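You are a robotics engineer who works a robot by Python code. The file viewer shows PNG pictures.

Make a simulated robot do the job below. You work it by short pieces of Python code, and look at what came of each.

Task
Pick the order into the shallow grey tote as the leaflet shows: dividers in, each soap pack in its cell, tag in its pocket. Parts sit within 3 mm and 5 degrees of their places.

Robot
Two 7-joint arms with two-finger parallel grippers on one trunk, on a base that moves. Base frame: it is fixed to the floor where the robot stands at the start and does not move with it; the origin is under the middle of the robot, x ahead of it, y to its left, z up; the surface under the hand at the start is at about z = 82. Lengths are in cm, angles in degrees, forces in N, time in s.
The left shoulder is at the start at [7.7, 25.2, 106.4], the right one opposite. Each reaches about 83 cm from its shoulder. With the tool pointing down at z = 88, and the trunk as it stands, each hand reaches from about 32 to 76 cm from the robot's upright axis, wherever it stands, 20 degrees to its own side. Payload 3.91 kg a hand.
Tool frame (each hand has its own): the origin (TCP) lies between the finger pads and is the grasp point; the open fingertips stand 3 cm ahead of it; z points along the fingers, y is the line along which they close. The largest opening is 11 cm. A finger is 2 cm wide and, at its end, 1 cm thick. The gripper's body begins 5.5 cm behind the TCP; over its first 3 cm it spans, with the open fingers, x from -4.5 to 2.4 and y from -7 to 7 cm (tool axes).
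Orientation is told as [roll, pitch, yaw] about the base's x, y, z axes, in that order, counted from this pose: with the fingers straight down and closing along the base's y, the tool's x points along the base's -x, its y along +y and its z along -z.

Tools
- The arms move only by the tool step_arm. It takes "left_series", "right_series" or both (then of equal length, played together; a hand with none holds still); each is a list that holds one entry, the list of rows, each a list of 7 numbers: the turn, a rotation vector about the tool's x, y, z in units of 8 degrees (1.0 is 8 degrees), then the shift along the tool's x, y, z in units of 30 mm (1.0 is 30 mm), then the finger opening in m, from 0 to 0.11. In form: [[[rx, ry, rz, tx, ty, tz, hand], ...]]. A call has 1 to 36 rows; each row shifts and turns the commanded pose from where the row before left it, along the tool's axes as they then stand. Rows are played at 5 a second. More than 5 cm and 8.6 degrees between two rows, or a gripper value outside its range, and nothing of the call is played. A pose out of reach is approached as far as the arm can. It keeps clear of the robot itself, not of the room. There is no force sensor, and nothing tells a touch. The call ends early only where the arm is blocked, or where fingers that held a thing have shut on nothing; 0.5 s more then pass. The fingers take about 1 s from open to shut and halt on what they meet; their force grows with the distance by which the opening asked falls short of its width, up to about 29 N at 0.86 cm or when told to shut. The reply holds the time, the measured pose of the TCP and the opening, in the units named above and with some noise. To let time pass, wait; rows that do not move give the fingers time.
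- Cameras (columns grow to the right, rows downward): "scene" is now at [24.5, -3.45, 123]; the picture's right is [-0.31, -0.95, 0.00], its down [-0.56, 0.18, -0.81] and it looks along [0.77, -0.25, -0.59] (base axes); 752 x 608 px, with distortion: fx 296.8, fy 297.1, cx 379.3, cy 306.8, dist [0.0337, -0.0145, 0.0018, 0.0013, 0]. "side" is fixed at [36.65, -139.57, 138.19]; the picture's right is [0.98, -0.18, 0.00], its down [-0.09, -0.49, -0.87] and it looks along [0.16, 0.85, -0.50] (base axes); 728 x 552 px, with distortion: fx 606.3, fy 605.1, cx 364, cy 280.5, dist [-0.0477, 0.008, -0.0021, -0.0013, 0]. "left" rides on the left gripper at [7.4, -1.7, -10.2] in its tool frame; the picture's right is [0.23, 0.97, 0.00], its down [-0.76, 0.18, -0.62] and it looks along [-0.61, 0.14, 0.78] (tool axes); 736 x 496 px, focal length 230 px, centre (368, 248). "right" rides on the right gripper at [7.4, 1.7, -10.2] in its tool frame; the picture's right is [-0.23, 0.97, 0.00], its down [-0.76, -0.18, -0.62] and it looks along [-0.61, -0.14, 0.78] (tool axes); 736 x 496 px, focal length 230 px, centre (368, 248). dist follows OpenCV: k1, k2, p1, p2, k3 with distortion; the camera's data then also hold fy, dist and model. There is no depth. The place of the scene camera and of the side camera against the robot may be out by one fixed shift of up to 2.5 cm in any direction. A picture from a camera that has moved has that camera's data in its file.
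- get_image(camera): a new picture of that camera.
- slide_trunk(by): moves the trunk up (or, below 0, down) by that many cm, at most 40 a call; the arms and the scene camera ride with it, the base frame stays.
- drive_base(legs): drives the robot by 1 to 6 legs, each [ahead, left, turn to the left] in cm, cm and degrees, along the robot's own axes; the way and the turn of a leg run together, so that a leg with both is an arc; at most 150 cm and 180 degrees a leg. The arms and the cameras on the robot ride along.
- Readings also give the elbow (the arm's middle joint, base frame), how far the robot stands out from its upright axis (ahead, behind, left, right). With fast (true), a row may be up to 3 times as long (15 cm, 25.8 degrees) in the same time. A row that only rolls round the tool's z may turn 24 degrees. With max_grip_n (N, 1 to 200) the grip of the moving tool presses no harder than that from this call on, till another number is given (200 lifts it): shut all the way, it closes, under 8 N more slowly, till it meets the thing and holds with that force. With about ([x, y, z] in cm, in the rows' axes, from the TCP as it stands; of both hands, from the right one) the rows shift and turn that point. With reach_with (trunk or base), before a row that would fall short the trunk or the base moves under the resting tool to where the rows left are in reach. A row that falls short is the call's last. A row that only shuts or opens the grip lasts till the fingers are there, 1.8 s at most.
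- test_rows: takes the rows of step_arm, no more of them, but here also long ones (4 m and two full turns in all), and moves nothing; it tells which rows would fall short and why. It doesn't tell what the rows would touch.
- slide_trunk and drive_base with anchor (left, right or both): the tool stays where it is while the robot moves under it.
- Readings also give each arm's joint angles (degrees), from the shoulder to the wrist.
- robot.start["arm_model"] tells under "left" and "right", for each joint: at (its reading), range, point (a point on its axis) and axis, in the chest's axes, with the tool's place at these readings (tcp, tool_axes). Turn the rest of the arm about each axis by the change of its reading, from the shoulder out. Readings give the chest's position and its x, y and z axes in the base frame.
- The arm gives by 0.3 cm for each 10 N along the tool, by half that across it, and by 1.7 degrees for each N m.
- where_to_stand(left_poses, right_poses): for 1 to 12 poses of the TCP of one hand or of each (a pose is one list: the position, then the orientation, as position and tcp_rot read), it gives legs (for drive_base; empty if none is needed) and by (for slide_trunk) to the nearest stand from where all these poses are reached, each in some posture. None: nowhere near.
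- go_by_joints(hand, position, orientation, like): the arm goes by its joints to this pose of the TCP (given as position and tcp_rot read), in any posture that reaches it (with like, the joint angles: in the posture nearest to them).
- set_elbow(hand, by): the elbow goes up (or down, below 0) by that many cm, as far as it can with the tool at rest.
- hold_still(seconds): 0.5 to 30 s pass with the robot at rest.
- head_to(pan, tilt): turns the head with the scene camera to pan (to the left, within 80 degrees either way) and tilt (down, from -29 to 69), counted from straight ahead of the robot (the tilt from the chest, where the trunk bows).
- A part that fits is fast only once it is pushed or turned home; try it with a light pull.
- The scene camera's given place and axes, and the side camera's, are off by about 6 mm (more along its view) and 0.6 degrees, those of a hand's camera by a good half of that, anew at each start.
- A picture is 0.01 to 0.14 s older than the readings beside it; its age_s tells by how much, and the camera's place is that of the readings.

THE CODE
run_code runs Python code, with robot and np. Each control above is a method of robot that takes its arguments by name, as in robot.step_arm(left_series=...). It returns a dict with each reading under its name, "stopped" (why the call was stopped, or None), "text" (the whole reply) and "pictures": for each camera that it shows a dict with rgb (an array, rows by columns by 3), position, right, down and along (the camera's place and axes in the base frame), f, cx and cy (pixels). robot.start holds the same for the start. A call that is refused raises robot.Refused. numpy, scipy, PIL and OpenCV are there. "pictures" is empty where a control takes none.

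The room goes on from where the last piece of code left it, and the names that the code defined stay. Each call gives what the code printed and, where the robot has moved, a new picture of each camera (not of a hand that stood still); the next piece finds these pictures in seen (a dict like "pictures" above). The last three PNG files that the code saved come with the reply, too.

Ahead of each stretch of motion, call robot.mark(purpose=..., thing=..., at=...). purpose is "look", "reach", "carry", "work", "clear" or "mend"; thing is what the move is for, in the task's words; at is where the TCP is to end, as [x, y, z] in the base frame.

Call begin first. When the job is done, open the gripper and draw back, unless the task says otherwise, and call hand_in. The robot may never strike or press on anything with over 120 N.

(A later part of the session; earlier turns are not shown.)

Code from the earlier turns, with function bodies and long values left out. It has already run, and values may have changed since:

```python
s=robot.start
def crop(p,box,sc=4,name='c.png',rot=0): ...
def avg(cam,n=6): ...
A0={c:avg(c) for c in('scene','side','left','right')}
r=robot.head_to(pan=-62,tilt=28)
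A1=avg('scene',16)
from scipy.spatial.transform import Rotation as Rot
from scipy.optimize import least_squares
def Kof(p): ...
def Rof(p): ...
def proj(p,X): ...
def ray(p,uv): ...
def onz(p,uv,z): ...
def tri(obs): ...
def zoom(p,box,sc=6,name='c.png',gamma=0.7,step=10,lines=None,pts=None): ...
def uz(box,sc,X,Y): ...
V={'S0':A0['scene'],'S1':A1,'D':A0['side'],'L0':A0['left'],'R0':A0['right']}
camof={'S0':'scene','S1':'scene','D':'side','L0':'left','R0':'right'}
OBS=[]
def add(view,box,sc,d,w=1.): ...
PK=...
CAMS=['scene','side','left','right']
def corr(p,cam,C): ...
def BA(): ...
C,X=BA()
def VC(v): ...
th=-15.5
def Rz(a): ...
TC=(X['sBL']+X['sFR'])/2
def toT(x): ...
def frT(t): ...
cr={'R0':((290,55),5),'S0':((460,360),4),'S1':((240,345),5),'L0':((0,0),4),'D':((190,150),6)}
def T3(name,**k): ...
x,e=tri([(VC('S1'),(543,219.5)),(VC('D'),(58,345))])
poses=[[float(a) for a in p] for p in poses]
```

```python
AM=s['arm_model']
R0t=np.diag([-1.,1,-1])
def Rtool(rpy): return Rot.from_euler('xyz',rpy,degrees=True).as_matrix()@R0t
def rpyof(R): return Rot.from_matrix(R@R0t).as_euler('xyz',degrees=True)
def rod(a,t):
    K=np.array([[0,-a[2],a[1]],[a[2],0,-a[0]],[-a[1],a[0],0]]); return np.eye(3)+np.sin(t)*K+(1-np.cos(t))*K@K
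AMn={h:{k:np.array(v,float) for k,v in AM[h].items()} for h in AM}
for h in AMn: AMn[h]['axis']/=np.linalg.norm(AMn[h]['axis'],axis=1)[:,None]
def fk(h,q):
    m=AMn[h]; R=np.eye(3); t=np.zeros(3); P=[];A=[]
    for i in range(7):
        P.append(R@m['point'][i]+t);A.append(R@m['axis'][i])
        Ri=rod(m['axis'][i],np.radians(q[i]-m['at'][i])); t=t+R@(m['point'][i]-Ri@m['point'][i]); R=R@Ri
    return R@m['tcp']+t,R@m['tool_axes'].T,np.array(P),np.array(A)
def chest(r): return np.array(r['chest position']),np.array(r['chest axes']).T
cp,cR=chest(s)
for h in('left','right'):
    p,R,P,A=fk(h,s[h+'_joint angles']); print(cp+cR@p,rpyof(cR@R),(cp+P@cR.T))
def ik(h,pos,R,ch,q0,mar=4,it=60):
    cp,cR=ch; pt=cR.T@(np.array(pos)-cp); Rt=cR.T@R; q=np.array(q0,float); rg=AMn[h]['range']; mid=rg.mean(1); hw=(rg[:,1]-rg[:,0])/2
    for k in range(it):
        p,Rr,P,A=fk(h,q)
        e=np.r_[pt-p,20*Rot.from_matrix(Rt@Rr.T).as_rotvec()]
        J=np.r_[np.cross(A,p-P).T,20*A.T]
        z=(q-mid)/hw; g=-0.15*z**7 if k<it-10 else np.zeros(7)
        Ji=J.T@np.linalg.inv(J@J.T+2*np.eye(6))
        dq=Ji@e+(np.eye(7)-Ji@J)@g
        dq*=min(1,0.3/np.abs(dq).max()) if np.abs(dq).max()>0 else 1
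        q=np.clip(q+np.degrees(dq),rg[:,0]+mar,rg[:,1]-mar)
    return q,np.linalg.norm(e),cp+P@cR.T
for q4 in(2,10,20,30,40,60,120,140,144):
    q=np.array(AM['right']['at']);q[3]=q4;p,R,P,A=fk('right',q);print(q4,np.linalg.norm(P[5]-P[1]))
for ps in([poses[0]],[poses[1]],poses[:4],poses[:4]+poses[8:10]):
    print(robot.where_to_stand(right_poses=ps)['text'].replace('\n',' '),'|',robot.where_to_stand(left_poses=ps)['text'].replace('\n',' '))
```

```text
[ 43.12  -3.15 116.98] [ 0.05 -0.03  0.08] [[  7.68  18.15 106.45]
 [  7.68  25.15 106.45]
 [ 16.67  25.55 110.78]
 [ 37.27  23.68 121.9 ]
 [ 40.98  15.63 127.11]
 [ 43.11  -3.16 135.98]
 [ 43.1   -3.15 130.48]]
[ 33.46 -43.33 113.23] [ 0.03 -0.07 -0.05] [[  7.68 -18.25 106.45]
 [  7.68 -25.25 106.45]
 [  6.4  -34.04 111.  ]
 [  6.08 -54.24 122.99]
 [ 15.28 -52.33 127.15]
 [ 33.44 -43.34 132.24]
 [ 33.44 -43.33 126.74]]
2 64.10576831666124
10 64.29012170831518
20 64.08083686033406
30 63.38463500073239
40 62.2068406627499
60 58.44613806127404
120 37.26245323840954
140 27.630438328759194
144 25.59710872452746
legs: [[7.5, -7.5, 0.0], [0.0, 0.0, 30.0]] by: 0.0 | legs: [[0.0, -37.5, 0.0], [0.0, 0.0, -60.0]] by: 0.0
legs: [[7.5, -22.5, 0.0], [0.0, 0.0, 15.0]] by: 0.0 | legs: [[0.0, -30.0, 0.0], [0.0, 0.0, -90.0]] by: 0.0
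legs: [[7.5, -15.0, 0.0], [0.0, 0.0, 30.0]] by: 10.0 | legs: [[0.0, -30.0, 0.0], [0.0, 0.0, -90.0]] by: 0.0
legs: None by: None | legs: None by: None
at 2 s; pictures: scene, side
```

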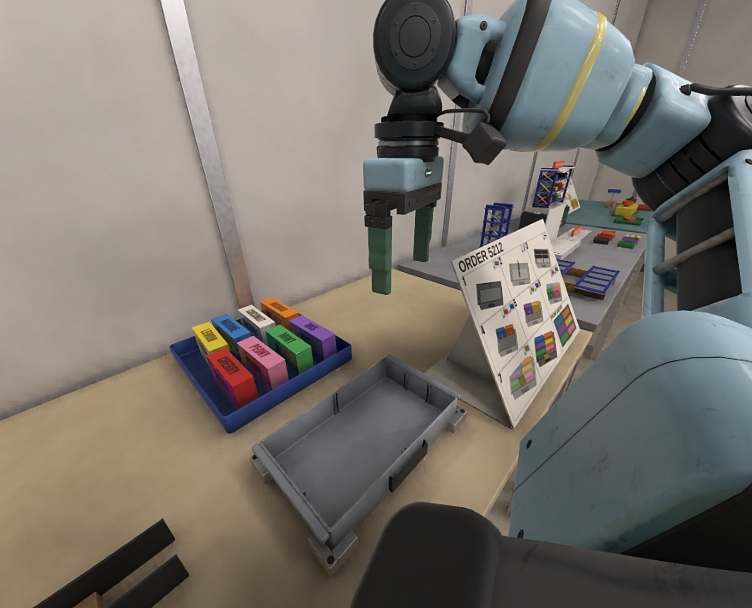

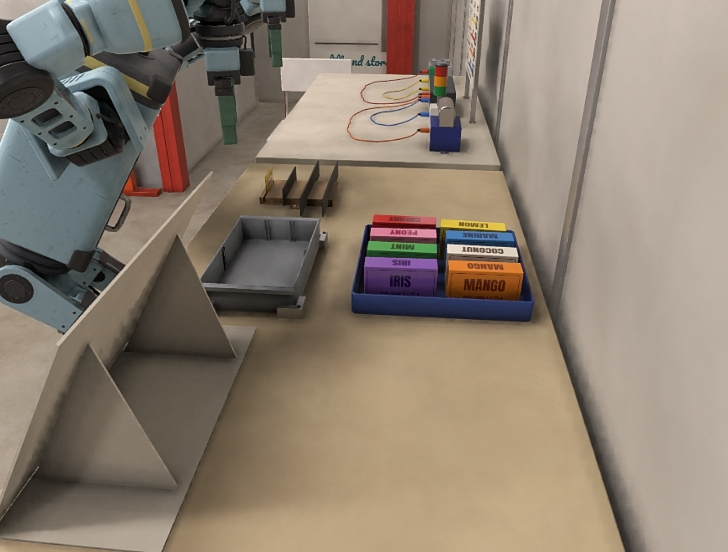

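```python
lf=np.array([frT([-16.3+14.9*a,-18.2-41*b,82.6+25.9*a]) for a in np.linspace(0,1,16) for b in np.linspace(0,1,22)])
def segd(a,b,Q):
    d=b-a;t=np.clip((Q-a)@d/(d@d),0,1);return np.linalg.norm(Q-a-t[:,None]*d,axis=1).min()
def leafclear(P): return min(segd(P[1],P[3],lf),segd(P[3],P[4],lf),segd(P[4],P[5],lf))
def sweep(h,pos,R,ch,q0):
    # walk the self-motion both ways
    q,e,P=ik(h,pos,R,ch,q0,mar=0.5,it=120)
    if e>0.1: return None
    rg=AMn[h]['range'];out=[(q,P)]
    for sg in(1,-1):
        qq=q.copy();prev=None
        for k in range(60):
            p,Rr,Pp,A=fk(h,qq);J=np.r_[np.cross(A,p-Pp).T,20*A.T];n=np.linalg.svd(J)[2][-1]
            n*=np.sign(n@prev) if prev is not None else sg*np.sign(n[0]); prev=n
            q2=qq+6*n
            if (q2<rg[:,0]).any() or (q2>rg[:,1]).any(): break
            qq,e,PP=ik(h,pos,R,ch,q2,mar=0,it=4)
            out.append((qq,PP))
    return out
def report(name,h,t,rpy,ch):
    o=sweep(h,frT(t),Rtool(rpy),ch,AM[h]['at'])
    if o is None: print(name,'NO');return
    rg=AMn[h]['range'];m=[min((q-rg[:,0]).min(),(rg[:,1]-q).min()) for q,P in o]
    i=int(np.argmax([P[3][2] for q,P in o])); j=int(np.argmin([P[3][2] for q,P in o]))
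    print(name,'marg %.0f'%max(m),'hi',o[i][0].round(0),toT(o[i][1][3]).round(0),'lc %.0f'%leafclear(o[i][1]),'lo',o[j][0].round(0),toT(o[j][1][3]).round(0),'lc %.0f'%leafclear(o[j][1]))
ch=chest(s)
L=[('d1',[-2.9,38.5,88.3],[0,0,74.5]),('d3',[7,38.5,88.3],[0,0,74.5]),('d3hi',[7,38.5,96],[0,0,74.5]),('tag',[-7.8,38.5,89.5],[0,0,74.5]),('T1',[0,0,88.3],[0,0,-15.5]),('T1hi',[0,0,96],[0,0,-15.5]),('T2',[-2.65,0,88.3],[0,0,74.5]),('Ttag',[-8.35,0,91],[0,0,74.5]),
('marine',[37,4,90.8],[0,-30,-15.5]),('mango',[37,-7.8,90.8],[0,-30,-15.5]),('mangohi',[37,-7.8,99],[0,-30,-15.5]),('iris',[25,-7.7,90.8],[0,0,-15.5]),('irishi',[25,-7.7,99],[0,0,-15.5]),
('cmar',[5.3,8,90.8],[0,-30,-105.5]),('cman',[5.3,-5,90.8],[0,-30,-105.5]),('clem',[0,-5,90.8],[0,-30,-105.5]),('ciris',[0,6.6,90.8],[0,0,74.5]),('cmint',[-5.3,6.6,90.8],[0,0,74.5]),('cpeo',[-5.3,-6.6,90.8],[0,0,74.5]),('cpeo',[-5.3,-6.6,90.8],[0,0,-105.5])]
for n,t,o in L: report(n,'right',t,o,ch)
```

```text
d1 NO
d3 NO
d3hi NO
tag NO
T1 marg 14 hi [ 14. 147. -11. 130. 127. -35.  40.] [-16. -10. 132.] lc 16 lo [-64.  95.  98. 130.  91. -92.  60.] [-18. -25. 106.] lc 6
T1hi marg 16 hi [ 27. 144.  -8. 128. 133. -51.  35.] [-22. -13. 133.] lc 19 lo [ -62.   97.  112.  128.  100. -104.   62.] [-17. -25. 107.] lc 8
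T2 marg 9 hi [ 18. 145. -13. 135. 121. -35. -44.] [-18. -12. 132.] lc 16 lo [-65.  92.  99. 135.  91. -92. -27.] [-19. -26. 106.] lc 8
Ttag NO
marine marg 9 hi [-36. 146.  37.  54. 116. -44.  28.] [ -1.  -4. 115.] lc 15 lo [-65. 138. 107.  54.  65. -70.  28.] [ -1.  -7. 104.] lc 11
mango marg 16 hi [-31. 147.   7.  47. 159. -38.  -4.] [ -2.  -5. 116.] lc 15 lo [-66. 131. 110.  47.  70. -68.  13.] [ -3. -11. 104.] lc 7
mangohi marg 15 hi [-25. 147.  11.  44. 154. -48.  -2.] [ -3.  -6. 119.] lc 16 lo [-65. 137. 136.  44.  51. -83.   6.] [ -2.  -9. 105.] lc 10
iris marg 22 hi [-22. 146.   4.  59. 155. -65.   0.] [ -4.  -6. 120.] lc 16 lo [ -65.  125.  111.   59.   79. -100.   18.] [ -5. -14. 105.] lc 4
irishi marg 19 hi [-16. 146.   7.  54. 151. -76.   1.] [ -5.  -7. 123.] lc 18 lo [ -62.  130.  126.   54.   68. -114.   14.] [ -3. -12. 107.] lc 6
cmar marg 6 hi [-14. 146.  34. 115. 107. -82. 164.] [ -6.  -5. 124.] lc 21 lo [ -49.  129.   80.  115.   88. -115.  168.] [ -4. -12. 110.] lc 7
cman marg 20 hi [  3. 147.   2. 119. 105. -64. 148.] [-12.  -8. 129.] lc 19 lo [ -49.  108.   81.  119.   77. -115.  149.] [-12. -21. 108.] lc 4
clem marg 13 hi [ 10. 144.   0. 131. 101. -65. 155.] [-14. -10. 130.] lc 19 lo [ -40.  103.   72.  131.   81. -115.  156.] [-14. -23. 109.] lc 6
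ciris marg 14 hi [ 11. 145.   5. 130. 125. -43. -36.] [-15. -10. 131.] lc 21 lo [-63. 107. 102. 130.  94. -97. -17.] [-12. -22. 106.] lc 5
cmint marg 3 hi [ 18. 147.   2. 141. 121. -39. -30.] [-18. -10. 133.] lc 22 lo [-63. 103. 103. 141.  96. -96. -10.] [-14. -23. 106.] lc 7
cpeo marg 8 hi [ 33. 145. -30. 136. 126. -38. -62.] [-24. -14. 133.] lc 12 lo [ 169.  105. -123.  136.   92. -107.  -39.] [-26. -28. 101.] lc 9
cpeo marg 8 hi [ 32. 146. -30. 136. 127. -37. 117.] [-24. -14. 133.] lc 12 lo [ 167.  104. -122.  136.   92. -106.  141.] [-26. -28. 101.] lc 9
at 2 s; pictures: none, as the robot has not moved
```

```python
def RV(a,t): return Rot.from_rotvec(np.outer(np.atleast_1d(t),a)).as_matrix()
def ang(a,p,q):
    p=p-np.outer(p@a,a) if p.ndim>1 else p-(p@a)*a; q=q-np.outer(q@a,a) if q.ndim>1 else q-(q@a)*a
    return np.arctan2(np.cross(p,q)@a,(p*q).sum(-1))
def dec(R,a1,a2,a3,sg):
    q=R@a3; c=a1@a2
    al=(c*(a2@a3)-q@a1)/(c*c-1); be=(c*(q@a1)-a2@a3)/(c*c-1); x=np.cross(a1,a2)
    g=sg*np.sqrt(np.clip((1-al*al-be*be-2*al*be*c)/(x@x),0,None))
    z=np.outer(al,a1)+np.outer(be,a2)+np.outer(g,x)
    t2=ang(a2,a3,z);t1=ang(a1,z,q)
    R3=np.transpose(RV(a1,t1)@RV(a2,t2),(0,2,1))@R
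    return np.stack([t1,t2,ang(a3,a2,R3@a2)],1)
TAB={}
for h in AMn:
    m=AMn[h];q4=np.linspace(11,144,200);w=RV(m['axis'][3],np.radians(q4-m['at'][3]))@(m['point'][5]-m['point'][3])+m['point'][3]-m['point'][1]
    TAB[h]=(np.linalg.norm(w,axis=1)[::-1],q4[::-1])
def aik(h,pos,R,ch,flip=False,n=72):
    m=AMn[h];A=m['axis'];Pn=m['point'];cp,cR=ch;Rt=cR.T@R;Rall=Rt@m['tool_axes']
    W=cR.T@(np.array(pos)-cp)-Rall@(m['tcp']-Pn[5]);d=W-Pn[1];D=np.linalg.norm(d)
    if D<TAB[h][0][0] or D>TAB[h][0][-1]: return None
    q4=np.interp(D,*TAB[h]);R4=rod(A[3],np.radians(q4-m['at'][3]));w=R4@(Pn[5]-Pn[3])+Pn[3]-Pn[1]
    ax=np.cross(w,d);Ra=rod(ax/np.linalg.norm(ax),np.arctan2(np.linalg.norm(ax),w@d))
    Rs=RV(d/D,np.linspace(0,2*np.pi,n,endpoint=False))@Ra
    s1=np.sign(A[2]@np.cross(A[0],A[1]))*(-1 if flip else 1);s2=np.sign(A[6]@np.cross(A[4],A[5]))
    q=np.c_[dec(Rs,*A[:3],s1),np.full(n,np.radians(q4-m['at'][3])),dec(np.transpose(Rs@R4,(0,2,1))@Rall,*A[4:],s2)]
    q=(np.degrees(q)+m['at']+180)%360-180
    E=cp+(Pn[1]+Rs@(Pn[3]-Pn[1]))@cR.T
    mar=np.minimum(q-m['range'][:,0],m['range'][:,1]-q); mar[:,3]=np.minimum(mar[:,3],(q4-15)*.7)
    return q,mar.min(1),E,cp+cR@W,cp+cR@Pn[1]
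base0=np.array(s['robot x, y, heading']);cp0,cR0=chest(s)
def chest_at(x,y,hd): return np.array([x,y,0])+Rz(hd)@(cp0-[base0[0],base0[1],0]),Rz(hd)@cR0
lfe=np.array([frT([-1.4,-18.2-41*b,108.5]) for b in np.linspace(0,1,12)]+[frT([-1.4-14.9*a,-18.2,108.5-25.9*a]) for a in(.2,.4)])
def score(h,t,rpy,ch,flip=False,full=False):
    o=aik(h,frT(t),Rtool(rpy),ch,flip)
    if o is None: return -50
    q,mar,E,W,S=o
    pts=np.stack([E*(1-a)+W*a for a in(0,.25,.5,.75)]+[(E+S)/2],1)
    lc=np.linalg.norm(pts[:,:,None]-lfe,axis=3).min((1,2))
    hd=ch[0]+ch[1]@np.array([0,0,22.]); hc=np.linalg.norm(pts-hd,axis=2).min(1)
    sc=np.minimum.reduce([mar,(lc-9)*3,(E[:,2]-100)*2,(hc-18)*3])
    i=sc.argmax()
    return (sc[i].round(0),q[i].round(0),toT(E[i]).round(0),lc[i].round(0)) if full else sc[i]
def PA(y): return [([-2.9,38.5,88.3],[0,0,y]),([7,38.5,95],[0,0,y]),([-2.9,38.5,95],[0,0,y]),([0,0,88.3],[0,0,-15.5]),([0,0,95],[0,0,-15.5]),([-2.65,0,88.3],[0,0,y]),([2.65,0,95],[0,0,y])]
def PC(y): return [([-7.8,38.5,89.5],[0,0,y]),([-8,20,96],[0,0,y]),([-8.35,0,91],[0,0,y])]
def PB(y,tl): return [([38,4,90.8],[0,-tl,-15.5]),([39,-7.8,99],[0,-tl,-15.5]),([38,8.7,99],[0,-tl,-19]),([5.3,6.6,90.8],[0,-tl,y]),([5.3,-6.6,90.8],[0,-tl,y]),([0,-6.6,90.8],[0,-tl,y])]
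def PN(y): return [([25,-7.8,99],[0,0,-15.5]),([25,4,99],[0,0,-15.5]),([0,6.6,90.8],[0,0,y]),([-5.3,6.6,90.8],[0,0,y]),([-5.3,-6.6,90.8],[0,0,y]),([-5.3,6.6,99],[0,0,y])]
import time;t0=time.time()
RES={}
for h,flip in(('left',False),('right',False),('right',True)):
    out=[]
    for u in(-52,-46,-40):
        for v in range(-12,52,6):
            for hd in range(-75,50,15):
                b=frT([u,v,0]);c=chest_at(b[0],b[1],hd)
                sh=toT(c[0]+c[1]@AMn[h]['point'][1])
                if not(-45<sh[0] and -15<sh[1]<45): continue
                f=lambda PP:min(score(h,t,o,c,flip) for t,o in PP)
                y=74.5 if h=='right' else -105.5
                out.append([u,v,hd,sh[0],sh[1],f(PA(y)),f(PB(y,0)),f(PB(-105.5,30)),f(PN(y)),f(PC(y))])
    out=np.array(out);RES[h,flip]=out;print(h,flip,time.time()-t0)
    for nm,cols in(('A',[5]),('B0',[6]),('B0N',[6,8]),('B30N',[7,8]),('ANC',[5,8,9]),('all',[5,7,8,9])):
        i=np.argsort(-out[:,cols].min(1))[:3];print(nm);print(out[i].round(0))
```

```text
left False 1.4485869407653809
A
[[-40.  -6.   0. -39.  20.  22. -50. -50. -50.  13.]
 [-52.   0. -15. -44.  25.  21. -50. -50. -50.  20.]
 [-46.   6. -15. -38.  31.  21. -50. -50. -50.  12.]]
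B0
[[-40.  -6. -45. -21.  12. -50.   2. -50. -50. -50.]
 [-40.  18. -75. -14.  24. -50.   1. -50. -50. -50.]
 [-46.   6. -75. -20.  12. -50.   1. -50. -50. -50.]]
B0N
[[-52. -12. -75. -26.  -6. -50. -50.   4. -50. -50.]
 [-52. -12. -60. -29.   0.   1. -50.   6. -50. -50.]
 [-52. -12. -45. -33.   6.   9. -50. -50.   4. -50.]]
B30N
[[-40.  12. -45. -21.  30. -50. -50.   8.   5. -50.]
 [-46.  24. -75. -20.  30. -50. -50.   7.   5. -50.]
 [-40.  30. -75. -14.  36. -50. -50.   4.  10. -50.]]
ANC
[[-52.  -6. -45. -33.  12.  10. -50. -50.   5.   3.]
 [-40. -12. -15. -32.  13.  10. -50. -50.   5.   2.]
 [-46. -12. -30. -32.  10.   9. -50. -50.   3.   1.]]
all
[[-52. -12. -75. -26.  -6. -50. -50.   4. -50. -50.]
 [-52. -12. -60. -29.   0.   1. -50.   6. -50. -50.]
 [-52. -12. -45. -33.   6.   9. -50. -50.   4. -50.]]
right False 3.246030569076538
A
[[-52.  36.  15. -32.  18.  19. -50. -50.   3.   1.]
 [-52.  42.  15. -32.  24.  14. -50. -50. -50.   1.]
 [-52.  48.   0. -38.  26.  13. -50. -50. -50.  12.]]
B0
[[-40.  30.  45. -14.  25. -50.   2. -50. -50. -50.]
 [-40.  30.  15. -20.  12. -50.   2. -50. -50. -50.]
 [-46.  18.  45. -20.  13. -50.   2. -50. -50. -50.]]
B0N
[[-52.  -6.  45. -26. -11.  -5. -50.  -1. -50. -50.]
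 [-52.   0.  30. -28. -12. -23. -50.  -1. -50. -50.]
 [-52.   0.  45. -26.  -5. -50. -50.   1. -50. -50.]]
B30N
[[-52.  18.  15. -32.   0. -12. -50.   6.   5. -50.]
 [-52.  24.  15. -32.   6.  -1. -50.   3.   3. -50.]
 [-46.  30.   0. -32.   8. -13. -50.   4.   2. -50.]]
ANC
[[-52.  30.  15. -32.  12.   9. -50. -50.   4.   3.]
 [-52.  36.  15. -32.  18.  19. -50. -50.   3.   1.]
 [-46.  36.   0. -32.  14.  -3. -50. -50.   4.  -4.]]
all
[[-52.  -6.  45. -26. -11.  -5. -50.  -1. -50. -50.]
 [-52.   0.  30. -28. -12. -23. -50.  -1. -50. -50.]
 [-52.   0.  45. -26.  -5. -50. -50.   1. -50. -50.]]
right True 5.079180717468262
A
[[-46.  48. -30. -45.  22.  24. -50. -50. -50.  23.]
 [-52.  42. -15. -44.  17.  21. -50. -50. -50.  18.]
 [-40.  48. -30. -39.  22.  21. -50. -50. -50.  12.]]
B0
[[-40.  30.  45. -14.  25. -50.   2. -50. -50. -50.]
 [-40.  30.  15. -20.  12. -50.   2. -50. -50. -50.]
 [-46.  18.  45. -20.  13. -50.   2. -50. -50. -50.]]
B0N
[[-52.  -6.  45. -26. -11.   1. -50.   4. -50. -50.]
 [-52.   0.  30. -28. -12.  -6. -50.  -3. -50. -50.]
 [-52.   0.  45. -26.  -5. -50. -50.   4. -50. -50.]]
B30N
[[-46.  36.  45. -20.  31. -50. -50.   7.   5. -50.]
 [-40.  48.  15. -20.  30. -50. -50.   7.   5. -50.]
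 [-40.  42.  45. -14.  37. -50. -50.   5.   7. -50.]]
ANC
[[-52.  30.  15. -32.  12.   9. -50. -50.   4.   3.]
 [-52.  18.   0. -38.  -4.   1. -50. -50.   1.   8.]
 [-40.  36. -15. -32.  11.   7. -50. -50.   3.   1.]]
all
[[-46.  12.   0. -32. -10.  -0. -50.  -1.  -4.   0.]
 [-52.  -6.  45. -26. -11.   1. -50.   4. -50. -50.]
 [-52.   0.  45. -26.  -5. -50. -50.   4. -50. -50.]]
at 2 s; pictures: none, as the robot has not moved
```

```python
def scoreL(t,rpy,ch,full=False):
    o=aik('left',frT(t),Rtool(rpy),ch,False)
    if o is None: return -50
    q,mar,E,W,S=o
    d=W-S; side=np.cross(d,E-S)[:,2]
    sc=np.minimum.reduce([mar,(E[:,2]-98)*2,(86-q[:,1]),np.where(side>0,99,-20)])
    i=sc.argmax()
    return (sc[i].round(0),q[i].round(0),toT(E[i]).round(0)) if full else sc[i]
def stand_for(su,sv,hd):
    b=frT([su,sv,0])-Rz(hd)@np.array([7.96,25.24,0]); return b[0],b[1],hd
out=[];y=-105.5
for su in range(-44,-15,2):
    for sv in range(4,46,3):
        for hd in (0,-15,-30,-45,-60):
            b=stand_for(su,sv,hd);bt=toT([b[0],b[1],0])
            if bt[0]>-36: continue
            c=chest_at(*b);f=lambda PP:min(scoreL(t,o,c) for t,o in PP)
            out.append([bt[0],bt[1],hd,su,sv,f(PA(y)),f(PB(y,0)),f(PB(y,30)),f(PN(y)),f(PC(y))])
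out=np.array(out)
for nm,cols in(('A',[5]),('AC',[5,9]),('B0',[6]),('B30N',[7,8]),('NC',[8,9]),('ANC',[5,8,9]),('all',[5,7,8,9])):
    i=np.argsort(-out[:,cols].min(1))[:7];print(nm);print(out[i].round(0))
print(out[(out[:,1]>12)&(out[:,5]>14)].round(0))
```

```text
A
[[-45.  -7.   0. -44.  19.  25. -50. -50. -50.  22.]
 [-43.  -7.   0. -42.  19.  24. -50. -50. -50.  19.]
 [-45. -16.   0. -44.  10.  24. -50. -50. -50.  18.]
 [-41.  -7.   0. -40.  19.  24. -50. -50. -50.  15.]
 [-45. -13.   0. -44.  13.  24. -50. -50. -50.  20.]
 [-43.  -4.   0. -42.  22.  24. -50. -50. -50.  19.]
 [-45. -10.   0. -44.  16.  23. -50. -50. -50.  20.]]
AC
[[-45.  -7.   0. -44.  19.  25. -50. -50. -50.  22.]
 [-45.  -4.   0. -44.  22.  22. -50. -50. -50.  24.]
 [-45. -10.   0. -44.  16.  23. -50. -50. -50.  20.]
 [-45. -13.   0. -44.  13.  24. -50. -50. -50.  20.]
 [-52.   6. -15. -44.  31.  22. -50. -50. -50.  19.]
 [-43.  -4.   0. -42.  22.  24. -50. -50. -50.  19.]
 [-43.  -7.   0. -42.  19.  24. -50. -50. -50.  19.]]
B0
[[-41.   7. -60. -18.  19. -50.   2. -50. -50. -50.]
 [-37.   1. -45. -18.  19. -50.   2. -50. -50. -50.]
 [-39.  10. -60. -16.  22. -50.   2. -50. -50. -50.]
 [-43.   1. -60. -20.  13. -50.   1. -50. -50. -50.]
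 [-39.  -5. -45. -20.  13. -50.   1. -50. -50. -50.]
 [-36. -15. -30. -22.   7. -50.   1. -50. -50. -50.]
 [-45.  -5. -60. -22.   7. -50.   1. -50. -50. -50.]]
B30N
[[-39.  13. -45. -20.  31. -50. -50.   7.   6. -50.]
 [-43.  19. -60. -20.  31. -50. -50.   7.   6. -50.]
 [-41.  22. -60. -18.  34. -50. -50.   6.  10. -50.]
 [-37.  16. -45. -18.  34. -50. -50.   6.  10. -50.]
 [-39.  22. -60. -16.  34. -50. -50.   4.   8. -50.]
 [-41.  19. -60. -18.  31. -50. -50.   4.   4. -50.]
 [-37.  13. -45. -18.  31. -50. -50.   4.   4. -50.]]
NC
[[-37. -19.   0. -36.   7.  12. -50. -50.   6.   6.]
 [-50. -15. -30. -36.   7.   3. -50. -50.   7.   5.]
 [-53.  -5. -45. -34.  13.   9. -50. -50.   8.   5.]
 [-42. -12. -15. -34.  13.   2. -50. -50.   8.   5.]
 [-37. -22.   0. -36.   4.  12. -50. -50.  11.   5.]
 [-50. -18. -30. -36.   4.   3. -50. -50.   8.   5.]
 [-59.  -5. -60. -36.   7.   4. -50. -50.   5.   6.]]
ANC
[[-37. -19.   0. -36.   7.  12. -50. -50.   6.   6.]
 [-53.  -5. -45. -34.  13.   9. -50. -50.   8.   5.]
 [-37. -22.   0. -36.   4.  12. -50. -50.  11.   5.]
 [-59.  -5. -60. -36.   7.   4. -50. -50.   5.   6.]
 [-53.  -8. -45. -34.  10.  10. -50. -50.   4.   4.]
 [-50. -18. -30. -36.   4.   3. -50. -50.   8.   5.]
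 [-50. -15. -30. -36.   7.   3. -50. -50.   7.   5.]]
all
[[-45. -22.   0. -44.   4.  18. -50. -50. -50.  18.]
 [-52. -21. -15. -44.   4.  12. -50. -50. -50.   7.]
 [-58. -18. -30. -44.   4.   3. -50. -50. -50.   1.]
 [-63. -14. -45. -44.   4.   7. -50. -50. -50.   7.]
 [-67.  -8. -60. -44.   4.   3. -50. -50. -50.   6.]
 [-45. -19.   0. -44.   7.  23. -50. -50. -50.  18.]
 [-52. -18. -15. -44.   7.  12. -50. -50. -50.   6.]]
[[-58.  15. -30. -44.  37.  19. -50. -50. -50.  14.]
 [-58.  18. -30. -44.  40.  17. -50. -50. -50.  18.]
 [-56.  15. -30. -42.  37.  16. -50. -50. -50.  11.]
 [-56.  18. -30. -42.  40.  20. -50. -50. -50.  16.]
 [-54.  15. -30. -40.  37.  15. -50. -50. -50.   9.]
 [-54.  18. -30. -40.  40.  19. -50. -50. -50.  13.]
 [-54.  21. -30. -40.  43.  15. -50. -50. -50.  14.]
 [-52.  18. -30. -38.  40.  17. -50. -50. -50.   9.]
 [-52.  21. -30. -38.  43.  17. -50. -50. -50.  10.]
 [-50.  18. -30. -36.  40.  15. -50. -50. -50.   5.]
 [-50.  21. -30. -36.  43.  16. -50. -50. -50.   6.]]
at 2 s; pictures: none, as the robot has not moved
```

```python
def leg_to(r,u,v,hd):
    x,y,h=r['robot x, y, heading']; d=frT([u,v,0])-[x,y,0]; t=hd-h
    k=np.sinc(np.radians(t)/2/np.pi); l=Rz(-h-t/2)@d/k
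    return [float(l[0]),float(l[1]),float(t)]
b=frT([-51,11,0]);c=chest_at(b[0],b[1],-21)
for t,o in PA(-105.5)+PC(-105.5): print(t,scoreL(t,o,c,True))
leg=leg_to(r,-51,11,-21);print(leg)
robot.mark(purpose='reach',thing='short divider',at=[float(a) for a in frT([-2.9,38.5,88.2])])
r=robot.drive_base(legs=[leg]);print(r['text'])
r=robot.head_to(pan=10,tilt=48);print(r['text'])
```

```text
[-2.9, 38.5, 88.3] (np.float64(21.0), array([ 149.,   63., -120.,  119.,   97.,  -79.,  -33.]), array([-22.,  62., 113.]))
[7, 38.5, 95] (np.float64(24.0), array([ 141.,   53., -104.,   93.,  101.,  -91.,  -45.]), array([-17.,  58., 113.]))
[-2.9, 38.5, 95] (np.float64(21.0), array([141.,  65., -99., 117., 101., -94., -33.]), array([-22.,  63., 111.]))
[0, 0, 88.3] (np.float64(24.0), array([ 131.,    1., -100.,   77.,  101.,  -82.,   80.]), array([ -8.,  30., 111.]))
[0, 0, 95] (np.float64(24.0), array([133.,   1., -92.,  75., 101., -91.,  80.]), array([ -8.,  30., 113.]))
[-2.65, 0, 88.3] (np.float64(24.0), array([129.,   2., -97.,  83.,  98., -84.,  -4.]), array([ -8.,  30., 110.]))
[2.65, 0, 95] (np.float64(22.0), array([132.,  -1., -91.,  68., 100., -92., -16.]), array([ -8.,  29., 112.]))
[-7.8, 38.5, 89.5] (np.float64(15.0), array([ 147.,   70., -114.,  129.,   96.,  -84.,  -28.]), array([-25.,  64., 111.]))
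[-8, 20, 96] (np.float64(24.0), array([137.,  38., -91., 120., 104., -91.,  -2.]), array([-12.,  51., 114.]))
[-8.35, 0, 91] (np.float64(26.0), array([131.,   3., -93.,  94.,  98., -87.,   6.]), array([ -8.,  31., 111.]))
[-5.836488247330692, -15.65471478040966, -21.0]
time_s: 3.9
left_position: [30.5, -32.56, 116.98]
left_tcp_rot: [0.0, 0.2, -20.9]
left_width: 11.01
left_joint angles: [147.9, 2.3, -69.6, 76.1, 112.2, -115.2, 83.6]
left_elbow: [34.76, -5.42, 122.27]
right_position: [7.09, -66.57, 113.22]
right_tcp_rot: [0.1, -0.1, -21.1]
right_width: 10.99
right_joint angles: [47.8, 118.3, 12.7, 112.3, 127.7, -104.0, 26.4]
right_elbow: [-22.2, -66.98, 123.1]
trunk travel left (down, up): [-32.7, 18.7]
robot x, y, heading: [-8.78, -14.48, -20.8]
stands out: [48.0, 31.1, 31.7, 62.1]
chest position: [-3.04, -16.42, 107.57]
chest axes: [[0.7912, -0.3026, -0.5315], [0.3574, 0.934, 0.0003], [0.4963, -0.1902, 0.8471]]
head pan, tilt: [-62.0, 28.0]
time_s: 5.7
left_position: [30.53, -32.56, 116.97]
left_tcp_rot: [0.0, 0.2, -20.9]
left_width: 11.01
left_joint angles: [147.9, 2.3, -69.6, 76.1, 112.2, -115.2, 83.6]
left_elbow: [34.76, -5.42, 122.27]
right_position: [7.11, -66.56, 113.22]
right_tcp_rot: [0.1, -0.1, -21.1]
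right_width: 10.99
right_joint angles: [47.8, 118.3, 12.7, 112.3, 127.7, -104.0, 26.4]
right_elbow: [-22.2, -66.98, 123.1]
trunk travel left (down, up): [-32.7, 18.7]
robot x, y, heading: [-8.79, -14.5, -20.8]
stands out: [48.0, 31.1, 31.7, 62.1]
chest position: [-3.02, -16.42, 107.57]
chest axes: [[0.791, -0.3028, -0.5317], [0.3575, 0.9339, 0.0], [0.4965, -0.1901, 0.8469]]
head pan, tilt: [10.1, 48.0]
at 6 s; pictures: scene, right, left, side
```

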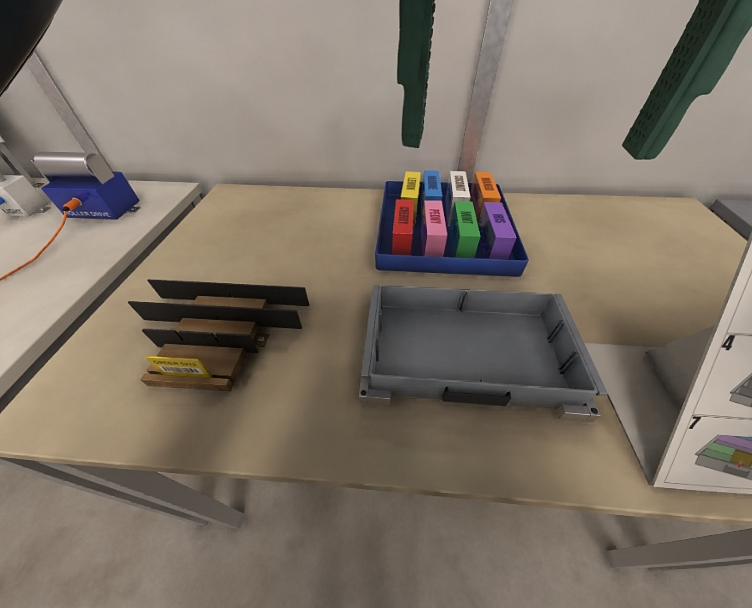

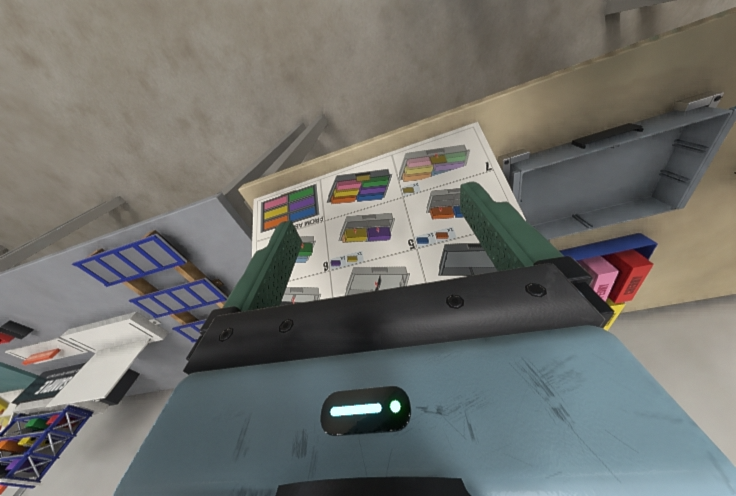

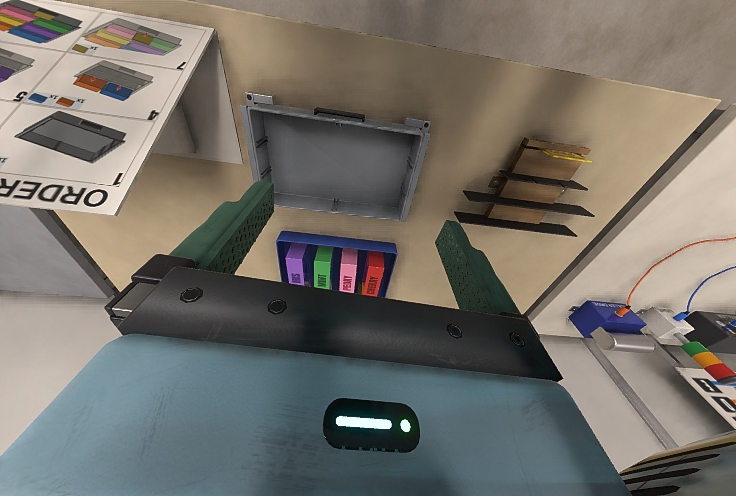

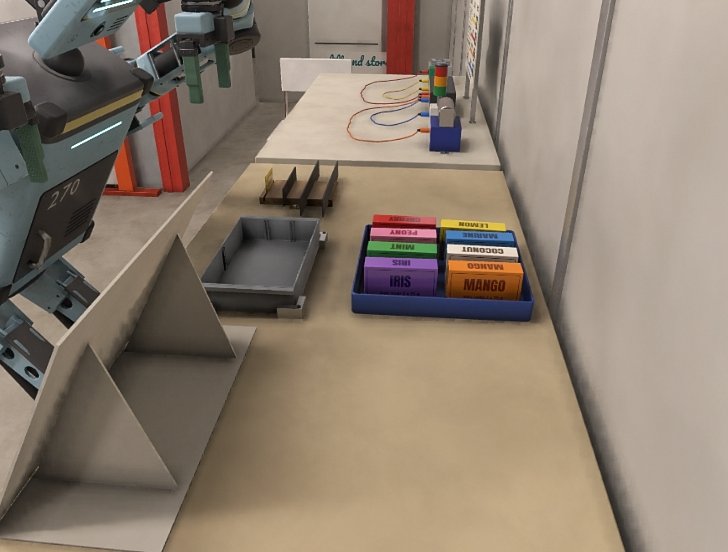

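```python
def snap(name,cam,n=6):
    V[name]=avg(cam,n);camof[name]=cam
    if cam in('left','right'):
        rr=robot.get_image(camera=cam); V[name]['tcp']=np.array(rr[cam+'_position']);V[name]['rot']=np.array(rr[cam+'_tcp_rot']);V[name]['w']=rr[cam+'_width']
        Rt=Rtool(V[name]['rot']);print(name,'cam in tool',(V[name]['position']-V[name]['tcp'])@Rt,np.array2string((Rt.T@Rof(V[name])).T,precision=4).replace('\n',''))
rr=robot.get_image(camera='left');print(rr['text'])
```

```text
taken
at 6 s; pictures: none, as the robot has not moved
```

```python
def snap(name,cam,n=6):
    V[name]=avg(cam,n);camof[name]=cam;V[name]['r']={k:v for k,v in r.items() if k!='pictures'}
    if cam in('left','right'): showc(name)
def showc(name):
    cam=camof[name];rr=V[name]['r'];Rt=Rtool(rr[cam+'_tcp_rot']);print(name,'cam in tool',(V[name]['position']-rr[cam+'_position'])@Rt,np.array2string((Rt.T@Rof(V[name])).T,precision=4).replace('\n',''))
V['L0']['r']=s;V['R0']['r']=s;showc('L0');showc('R0')
snap('L1','left');snap('R1','right');snap('S2','scene')
def boxl(c,sz,R=np.eye(3),col=(255,0,0),f=None):
    f=f or frT
    cs={(i,j,k):f(np.array(c)+R@(np.array([i,j,k])*np.array(sz)/2)) for i in(-1,1) for j in(-1,1) for k in(-1,1)}
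    return [(cs[a],cs[b],col) for a in cs for b in cs if a<b and sum(x!=y for x,y in zip(a,b))==1]
allp=np.array(list(X.values()))
zoom(VC('L1'),(230,80,445,230),6,'a.png',pts=allp)
zoom(VC('L1'),(445,125,605,245),7,'b.png',pts=allp)
zoom(VC('S2'),(350,270,615,430),5,'c.png',pts=allp)
```

```text
L0 cam in tool [  7.29  -1.69 -10.34] [[ 0.2271  0.9739  0.0034] [-0.7607  0.1796 -0.6238] [-0.6081  0.1391  0.7816]]
R0 cam in tool [  7.42   1.71 -10.12] [[-0.2265  0.974   0.0006] [-0.7612 -0.1767 -0.624 ] [-0.6076 -0.1418  0.7815]]
L1 cam in tool [  7.32  -1.59 -10.22] [[ 0.227   0.9739  0.0007] [-0.7587  0.1773 -0.6268] [-0.6106  0.1417  0.7792]]
R1 cam in tool [  7.41   1.63 -10.2 ] [[-0.2258  0.9742  0.0017] [-0.7619 -0.1755 -0.6235] [-0.6071 -0.142   0.7818]]
at 6 s; pictures: a.png, b.png, c.png
```

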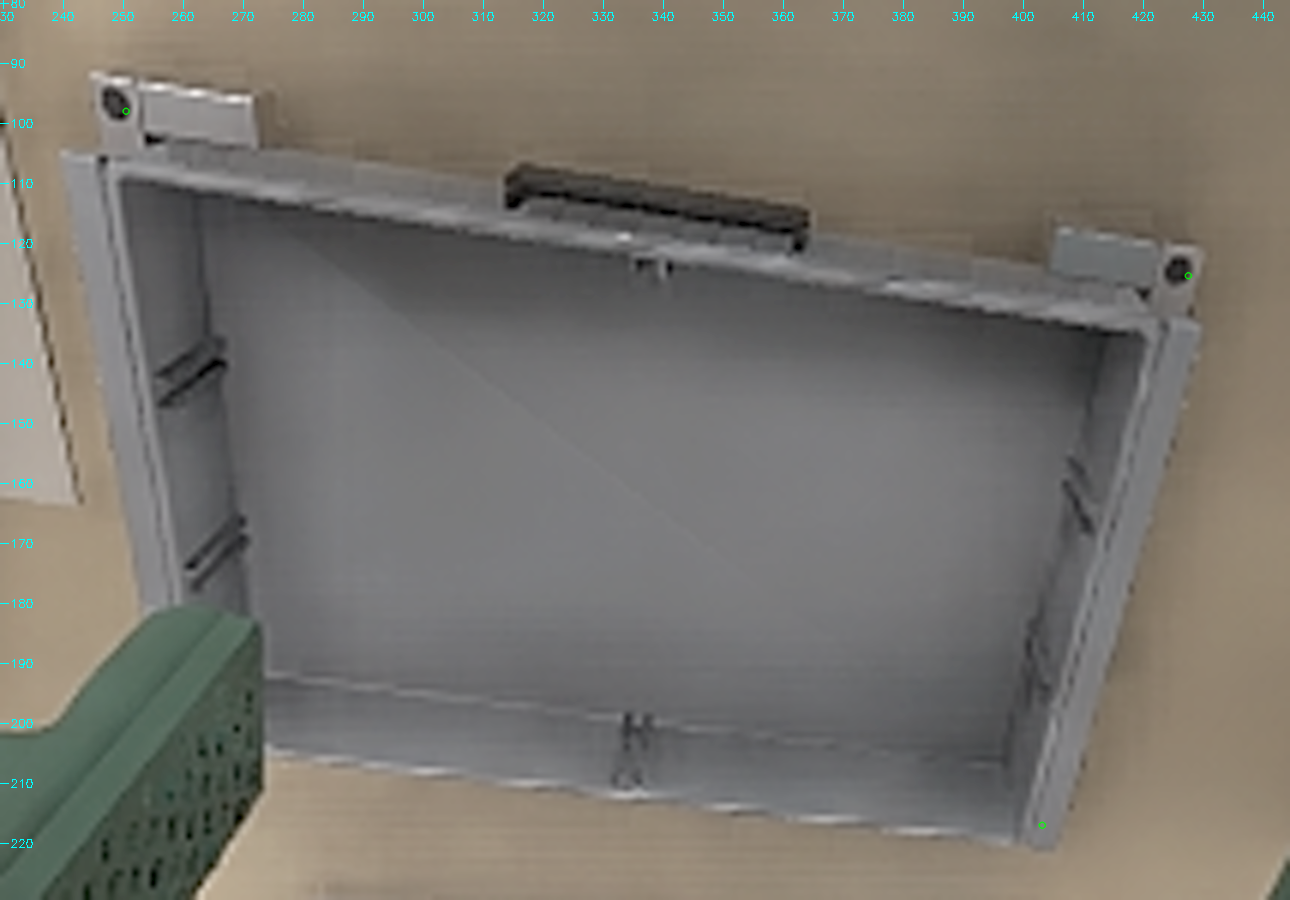

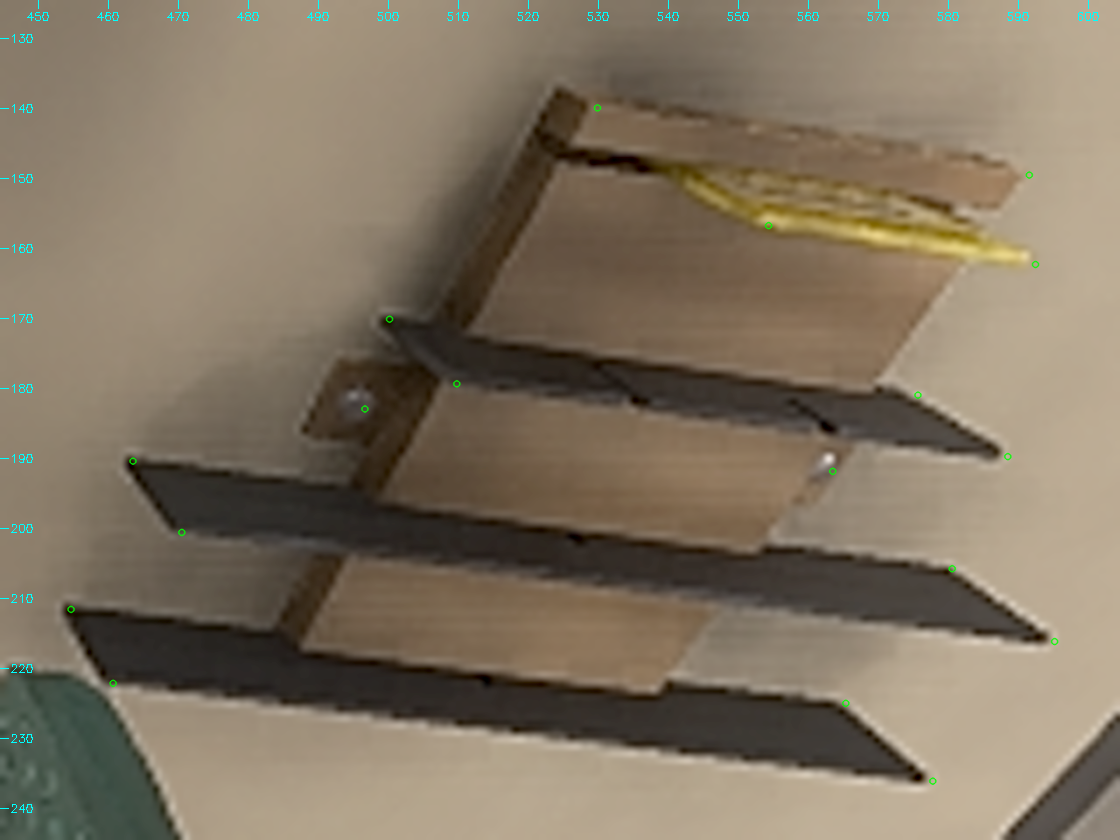

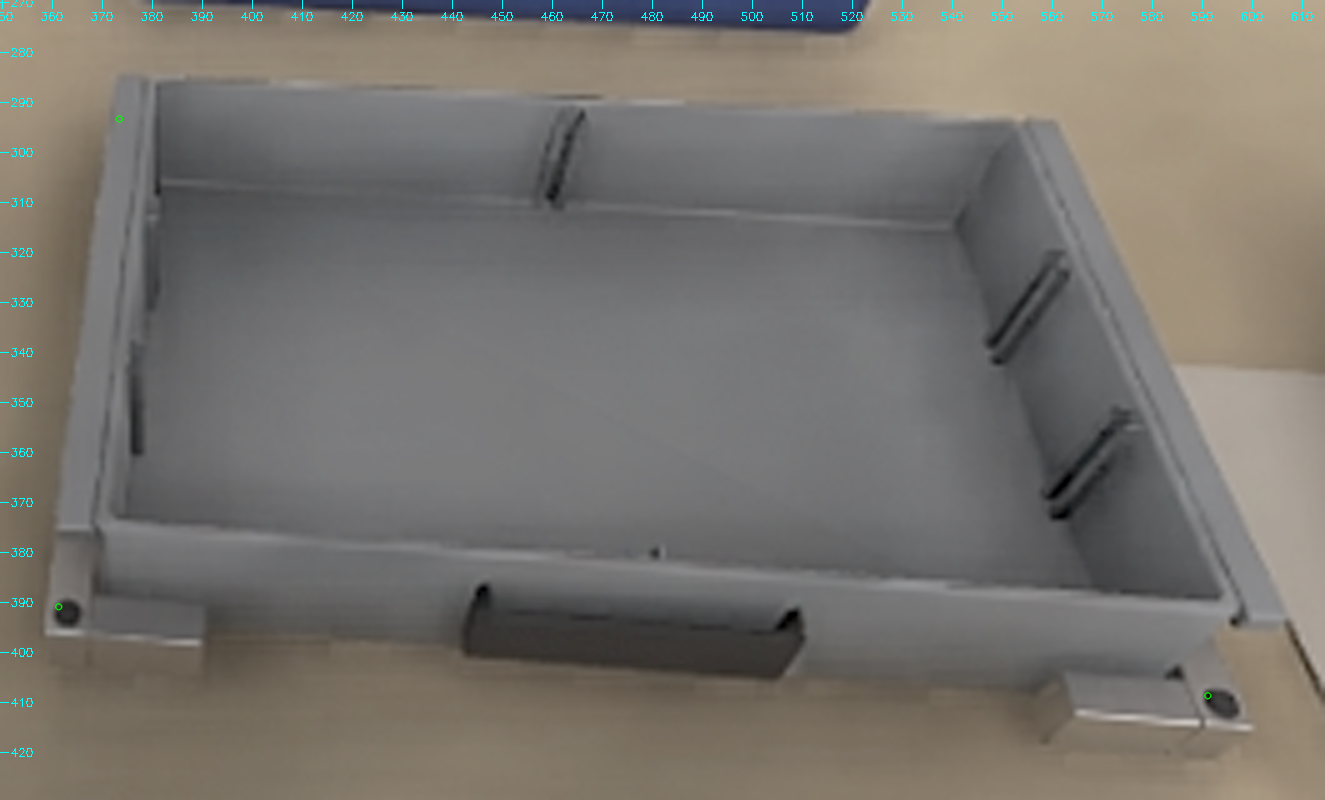

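```python
add('L1',(230,80),6,dict(sFR=(116,103),sFL=(1179,270)))
add('L1',(445,125),7,dict(rFR=(590,100),rFL=(1022,170),rsR=(355,404),d1BR=(378,317),d1TL=(1003,454),d1BL=(912,392),d2BR=(124,458),d2TR=(173,532),d2TL=(1052,639),d2BL=(950,566),d3BR=(62,606),d3TR=(106,683),d3TL=(930,779),d3BL=(843,702),tTL=(1032,260)))
add('S2',(350,270),5,dict(sFL=(67,613),sFR=(1221,703)))
from scipy.spatial.transform import Slerp
CT={'left':np.array([7.36,-1.70,-10.2]),'right':np.array([7.36,1.70,-10.2])}
def camR(sg):
    a=np.radians(13.12)*sg;t=np.radians(38.61)
    rad=np.array([np.cos(a),np.sin(a),0]);al=-np.sin(t)*rad+np.array([0,0,np.cos(t)]);ri=np.array([-np.sin(a),np.cos(a),0]);return np.array([ri,np.cross(al,ri),al]).T
CR={'left':camR(-1),'right':camR(1)}
def tcp_of(p,h='left'):
    R=Rof(p)@CR[h].T; return p['position']-R@CT[h],R
def now(h='left'): return tcp_of(robot.get_image(camera=h)['pictures'][h],h)
def plan(start,wps,vmax=3.6,wmax=7.5,acc=1.3,blend=4.,vend=0.5):
    # wps: (pos,R,width cm[,speed]); rounded corners, eased ends
    W=[start]+list(wps);P=[];Q=[];G=[];S=[]
    for a,b in zip(W[:-1],W[1:]):
        an=np.degrees(Rot.from_matrix(a[1].T@b[1]).magnitude());L=max(np.linalg.norm(b[0]-a[0]),an*vmax/wmax,1e-3);n=max(2,int(L/0.02));t=np.arange(n)/n
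        P.append(a[0]+np.outer(t,b[0]-a[0]));Q.append(Slerp([0,1],Rot.from_matrix([a[1],b[1]]))(t).as_matrix().reshape(-1,9));G.append(a[2]+t*(b[2]-a[2]));S.append(np.full(n,b[3] if len(b)>3 else vmax))
    Z=np.c_[np.vstack(P+[W[-1][0]]),np.vstack(Q+[W[-1][1].ravel()]),np.r_[np.concatenate(G),W[-1][2]]];S=np.r_[np.concatenate(S),S[-1][-1]]
    idx=np.cumsum([0]+[len(p) for p in P]);Z0=Z.copy()
    for k in range(1,len(idx)-1):
        bl=blend[k-1] if np.ndim(blend) else blend
        m=int(min(bl/0.02,(idx[k]-idx[k-1])/2,(idx[k+1]-idx[k])/2))
        if m<1: continue
        t=np.linspace(0,1,2*m+1)[:,None];Z[idx[k]-m:idx[k]+m+1]=(1-t)**2*Z0[idx[k]-m]+2*t*(1-t)*Z0[idx[k]]+t*t*Z0[idx[k]+m]
    v=S.copy();v[0]=min(v[0],vend);v[-1]=min(v[-1],vend)
    for i in range(1,len(v)): v[i]=min(v[i],np.sqrt(v[i-1]**2+2*acc*.02))
    for i in range(len(v)-2,-1,-1): v[i]=min(v[i],np.sqrt(v[i+1]**2+2*acc*.02))
    T=np.r_[0,np.cumsum(.02/((v[1:]+v[:-1])/2))];n=max(1,int(np.ceil(T[-1])));ii=np.round(np.interp(np.arange(1,n+1)*T[-1]/n,T,np.arange(len(T)))).astype(int)
    rows=[];p,R=start[0],start[1]
    for z in Z[ii]:
        u,_,vt=np.linalg.svd(z[3:12].reshape(3,3));R2=u@vt
        rows.append([float(a) for a in np.r_[Rot.from_matrix(R.T@R2).as_rotvec(degrees=True)/8,R.T@(z[:3]-p)/3,np.clip(z[12]/100,0,.11)]]);p,R=z[:3],R2
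    return rows
GW={'left':11.,'right':11.};LOG=[]
def WP(t,yaw,w,sp=None,tilt=0,roll=0):
    o=(frT(t),Rtool([roll,-tilt,th+yaw]),w); return o+(sp,) if sp else o
def status(h='left'):
    p,R=now(h);e=rpyof(Rz(-th)@R);LOG.append((h,p,R,np.array(r[h+'_position']),np.array(r[h+'_tcp_rot'])))
    print('t',r['time_s'],'stop',r['stopped'],'camTCP',toT(p),e,'read',toT(r[h+'_position']),np.array(r[h+'_tcp_rot'])-[0,0,th],'w',r[h+'_width'],'q',r[h+'_joint angles'],'elb',toT(r[h+'_elbow']).round(0),'chest',r['chest position'])
def play(rows,h='left',**k):
    global r
    for i in range(0,len(rows),36):
        r=robot.step_arm(**{h+'_series':[rows[i:i+36]]},**k)
        if r['stopped']: print(r['text']);break
    GW[h]=rows[-1][6]*100;status(h)
def move(wps,h='left',test=False,**k):
    p,R=now(h);rows=plan((p,R,GW[h]),wps,**k)
    if test: print(len(rows),robot.test_rows(**{h+'_series':[rows[:36]]})['text']);return
    play(rows,h)
def mark(pu,thing,t): robot.mark(purpose=pu,thing=thing,at=[round(float(a),2) for a in frT(t)])
C,X=BA();print(C)
for n in X:
    if n[0] in 'ds': print(n,toT(X[n]))
wps=[WP([-2.9,38.5,98],-90,3.0),WP([-2.9,38.5,92.5],-90,3.0)]
move(wps,test=True)
```

```text
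S0 rms 0.26 [('d1BL', array([-0.3, -1.1]))]
S1 rms 0.29 []
D rms 0.19 []
L0 rms 0.27 [('marineFR', array([ 0.1, -1.2]))]
R0 rms 0.25 []
L1 rms 0.2 []
S2 rms 0.14 []
{'scene': array([ 0.02, -0.28, -0.45,  0.05, -0.11,  0.39]), 'side': array([ 0.08,  0.09,  0.01,  0.06, -0.1 , -0.03]), 'left': array([ 0.26, -0.09,  0.26, -0.14, -0.07,  0.04]), 'right': array([-0.42,  0.19, -0.23, -0.11,  0.02,  0.04]), 'sh_scene': array([ 0.66, -0.44, -0.91]), 'sh_side': array([ 0.86, -0.64, -0.99])}
d1BL [-2.96 46.38 83.12]
d1BR [-2.82 30.88 82.44]
d1TL [-2.75 46.4  86.71]
d1TR [-2.63 30.91 86.51]
d2BL [ 2.16 51.84 82.58]
d2BR [ 2.17 25.44 82.45]
d2TL [ 2.25 51.86 86.75]
d2TR [ 2.31 25.46 86.71]
d3BL [ 7.07 51.73 82.72]
d3BR [ 7.22 25.48 82.41]
d3TL [ 7.24 51.81 86.78]
d3TR [ 7.27 25.5  86.67]
sBL [ 9.18 14.15 84.  ]
sFL [-8.79 14.14 83.87]
sFR [ -8.88 -14.65  83.92]
15 every row is in reach
at 6 s; pictures: scene, side
```

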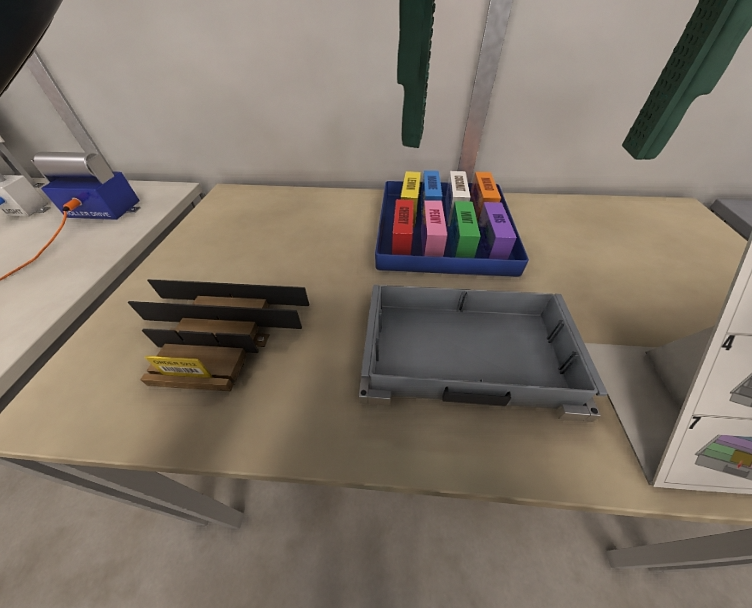

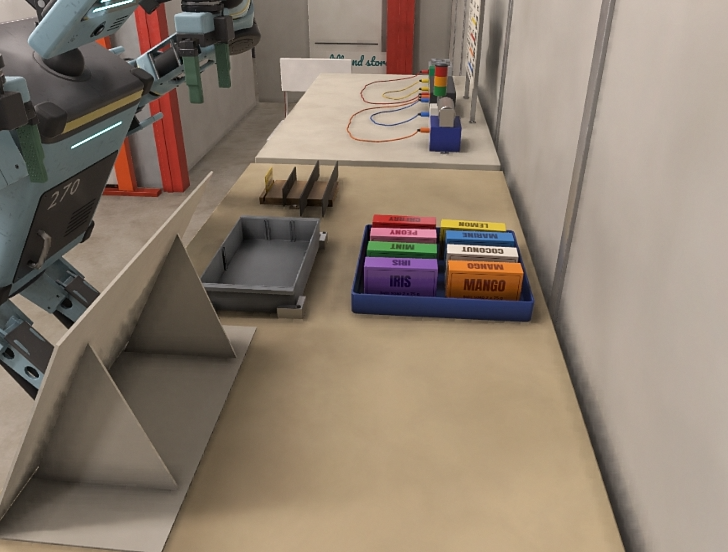

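```python
mark('reach','short divider',[-2.75,38.6,87.7])
move([WP([-2.75,38.6,98],-90,3.0),WP([-2.75,38.6,92],-90,3.0)])
snap('L2','left');snap('S3','scene');snap('D3','side')
```

```text
t 9.1 stop None camTCP [-2.83 38.75 92.02] [ -0.08  -0.1  -89.96] read [-2.87 38.51 91.84] [ -0.2  -0.3 -90.1] w 2.92 q [125.8, 65.5, -86.3, 117.6, 94.8, -95.4, -32.2] elb [-22.  63. 108.] chest [-3.02, -16.42, 107.59]
L2 cam in tool [  7.56  -1.7  -10.4 ] [[ 0.2294  0.9733 -0.0029] [-0.7628  0.1779 -0.6217] [-0.6046  0.1448  0.7833]]
at 9 s; pictures: scene, left, side
```

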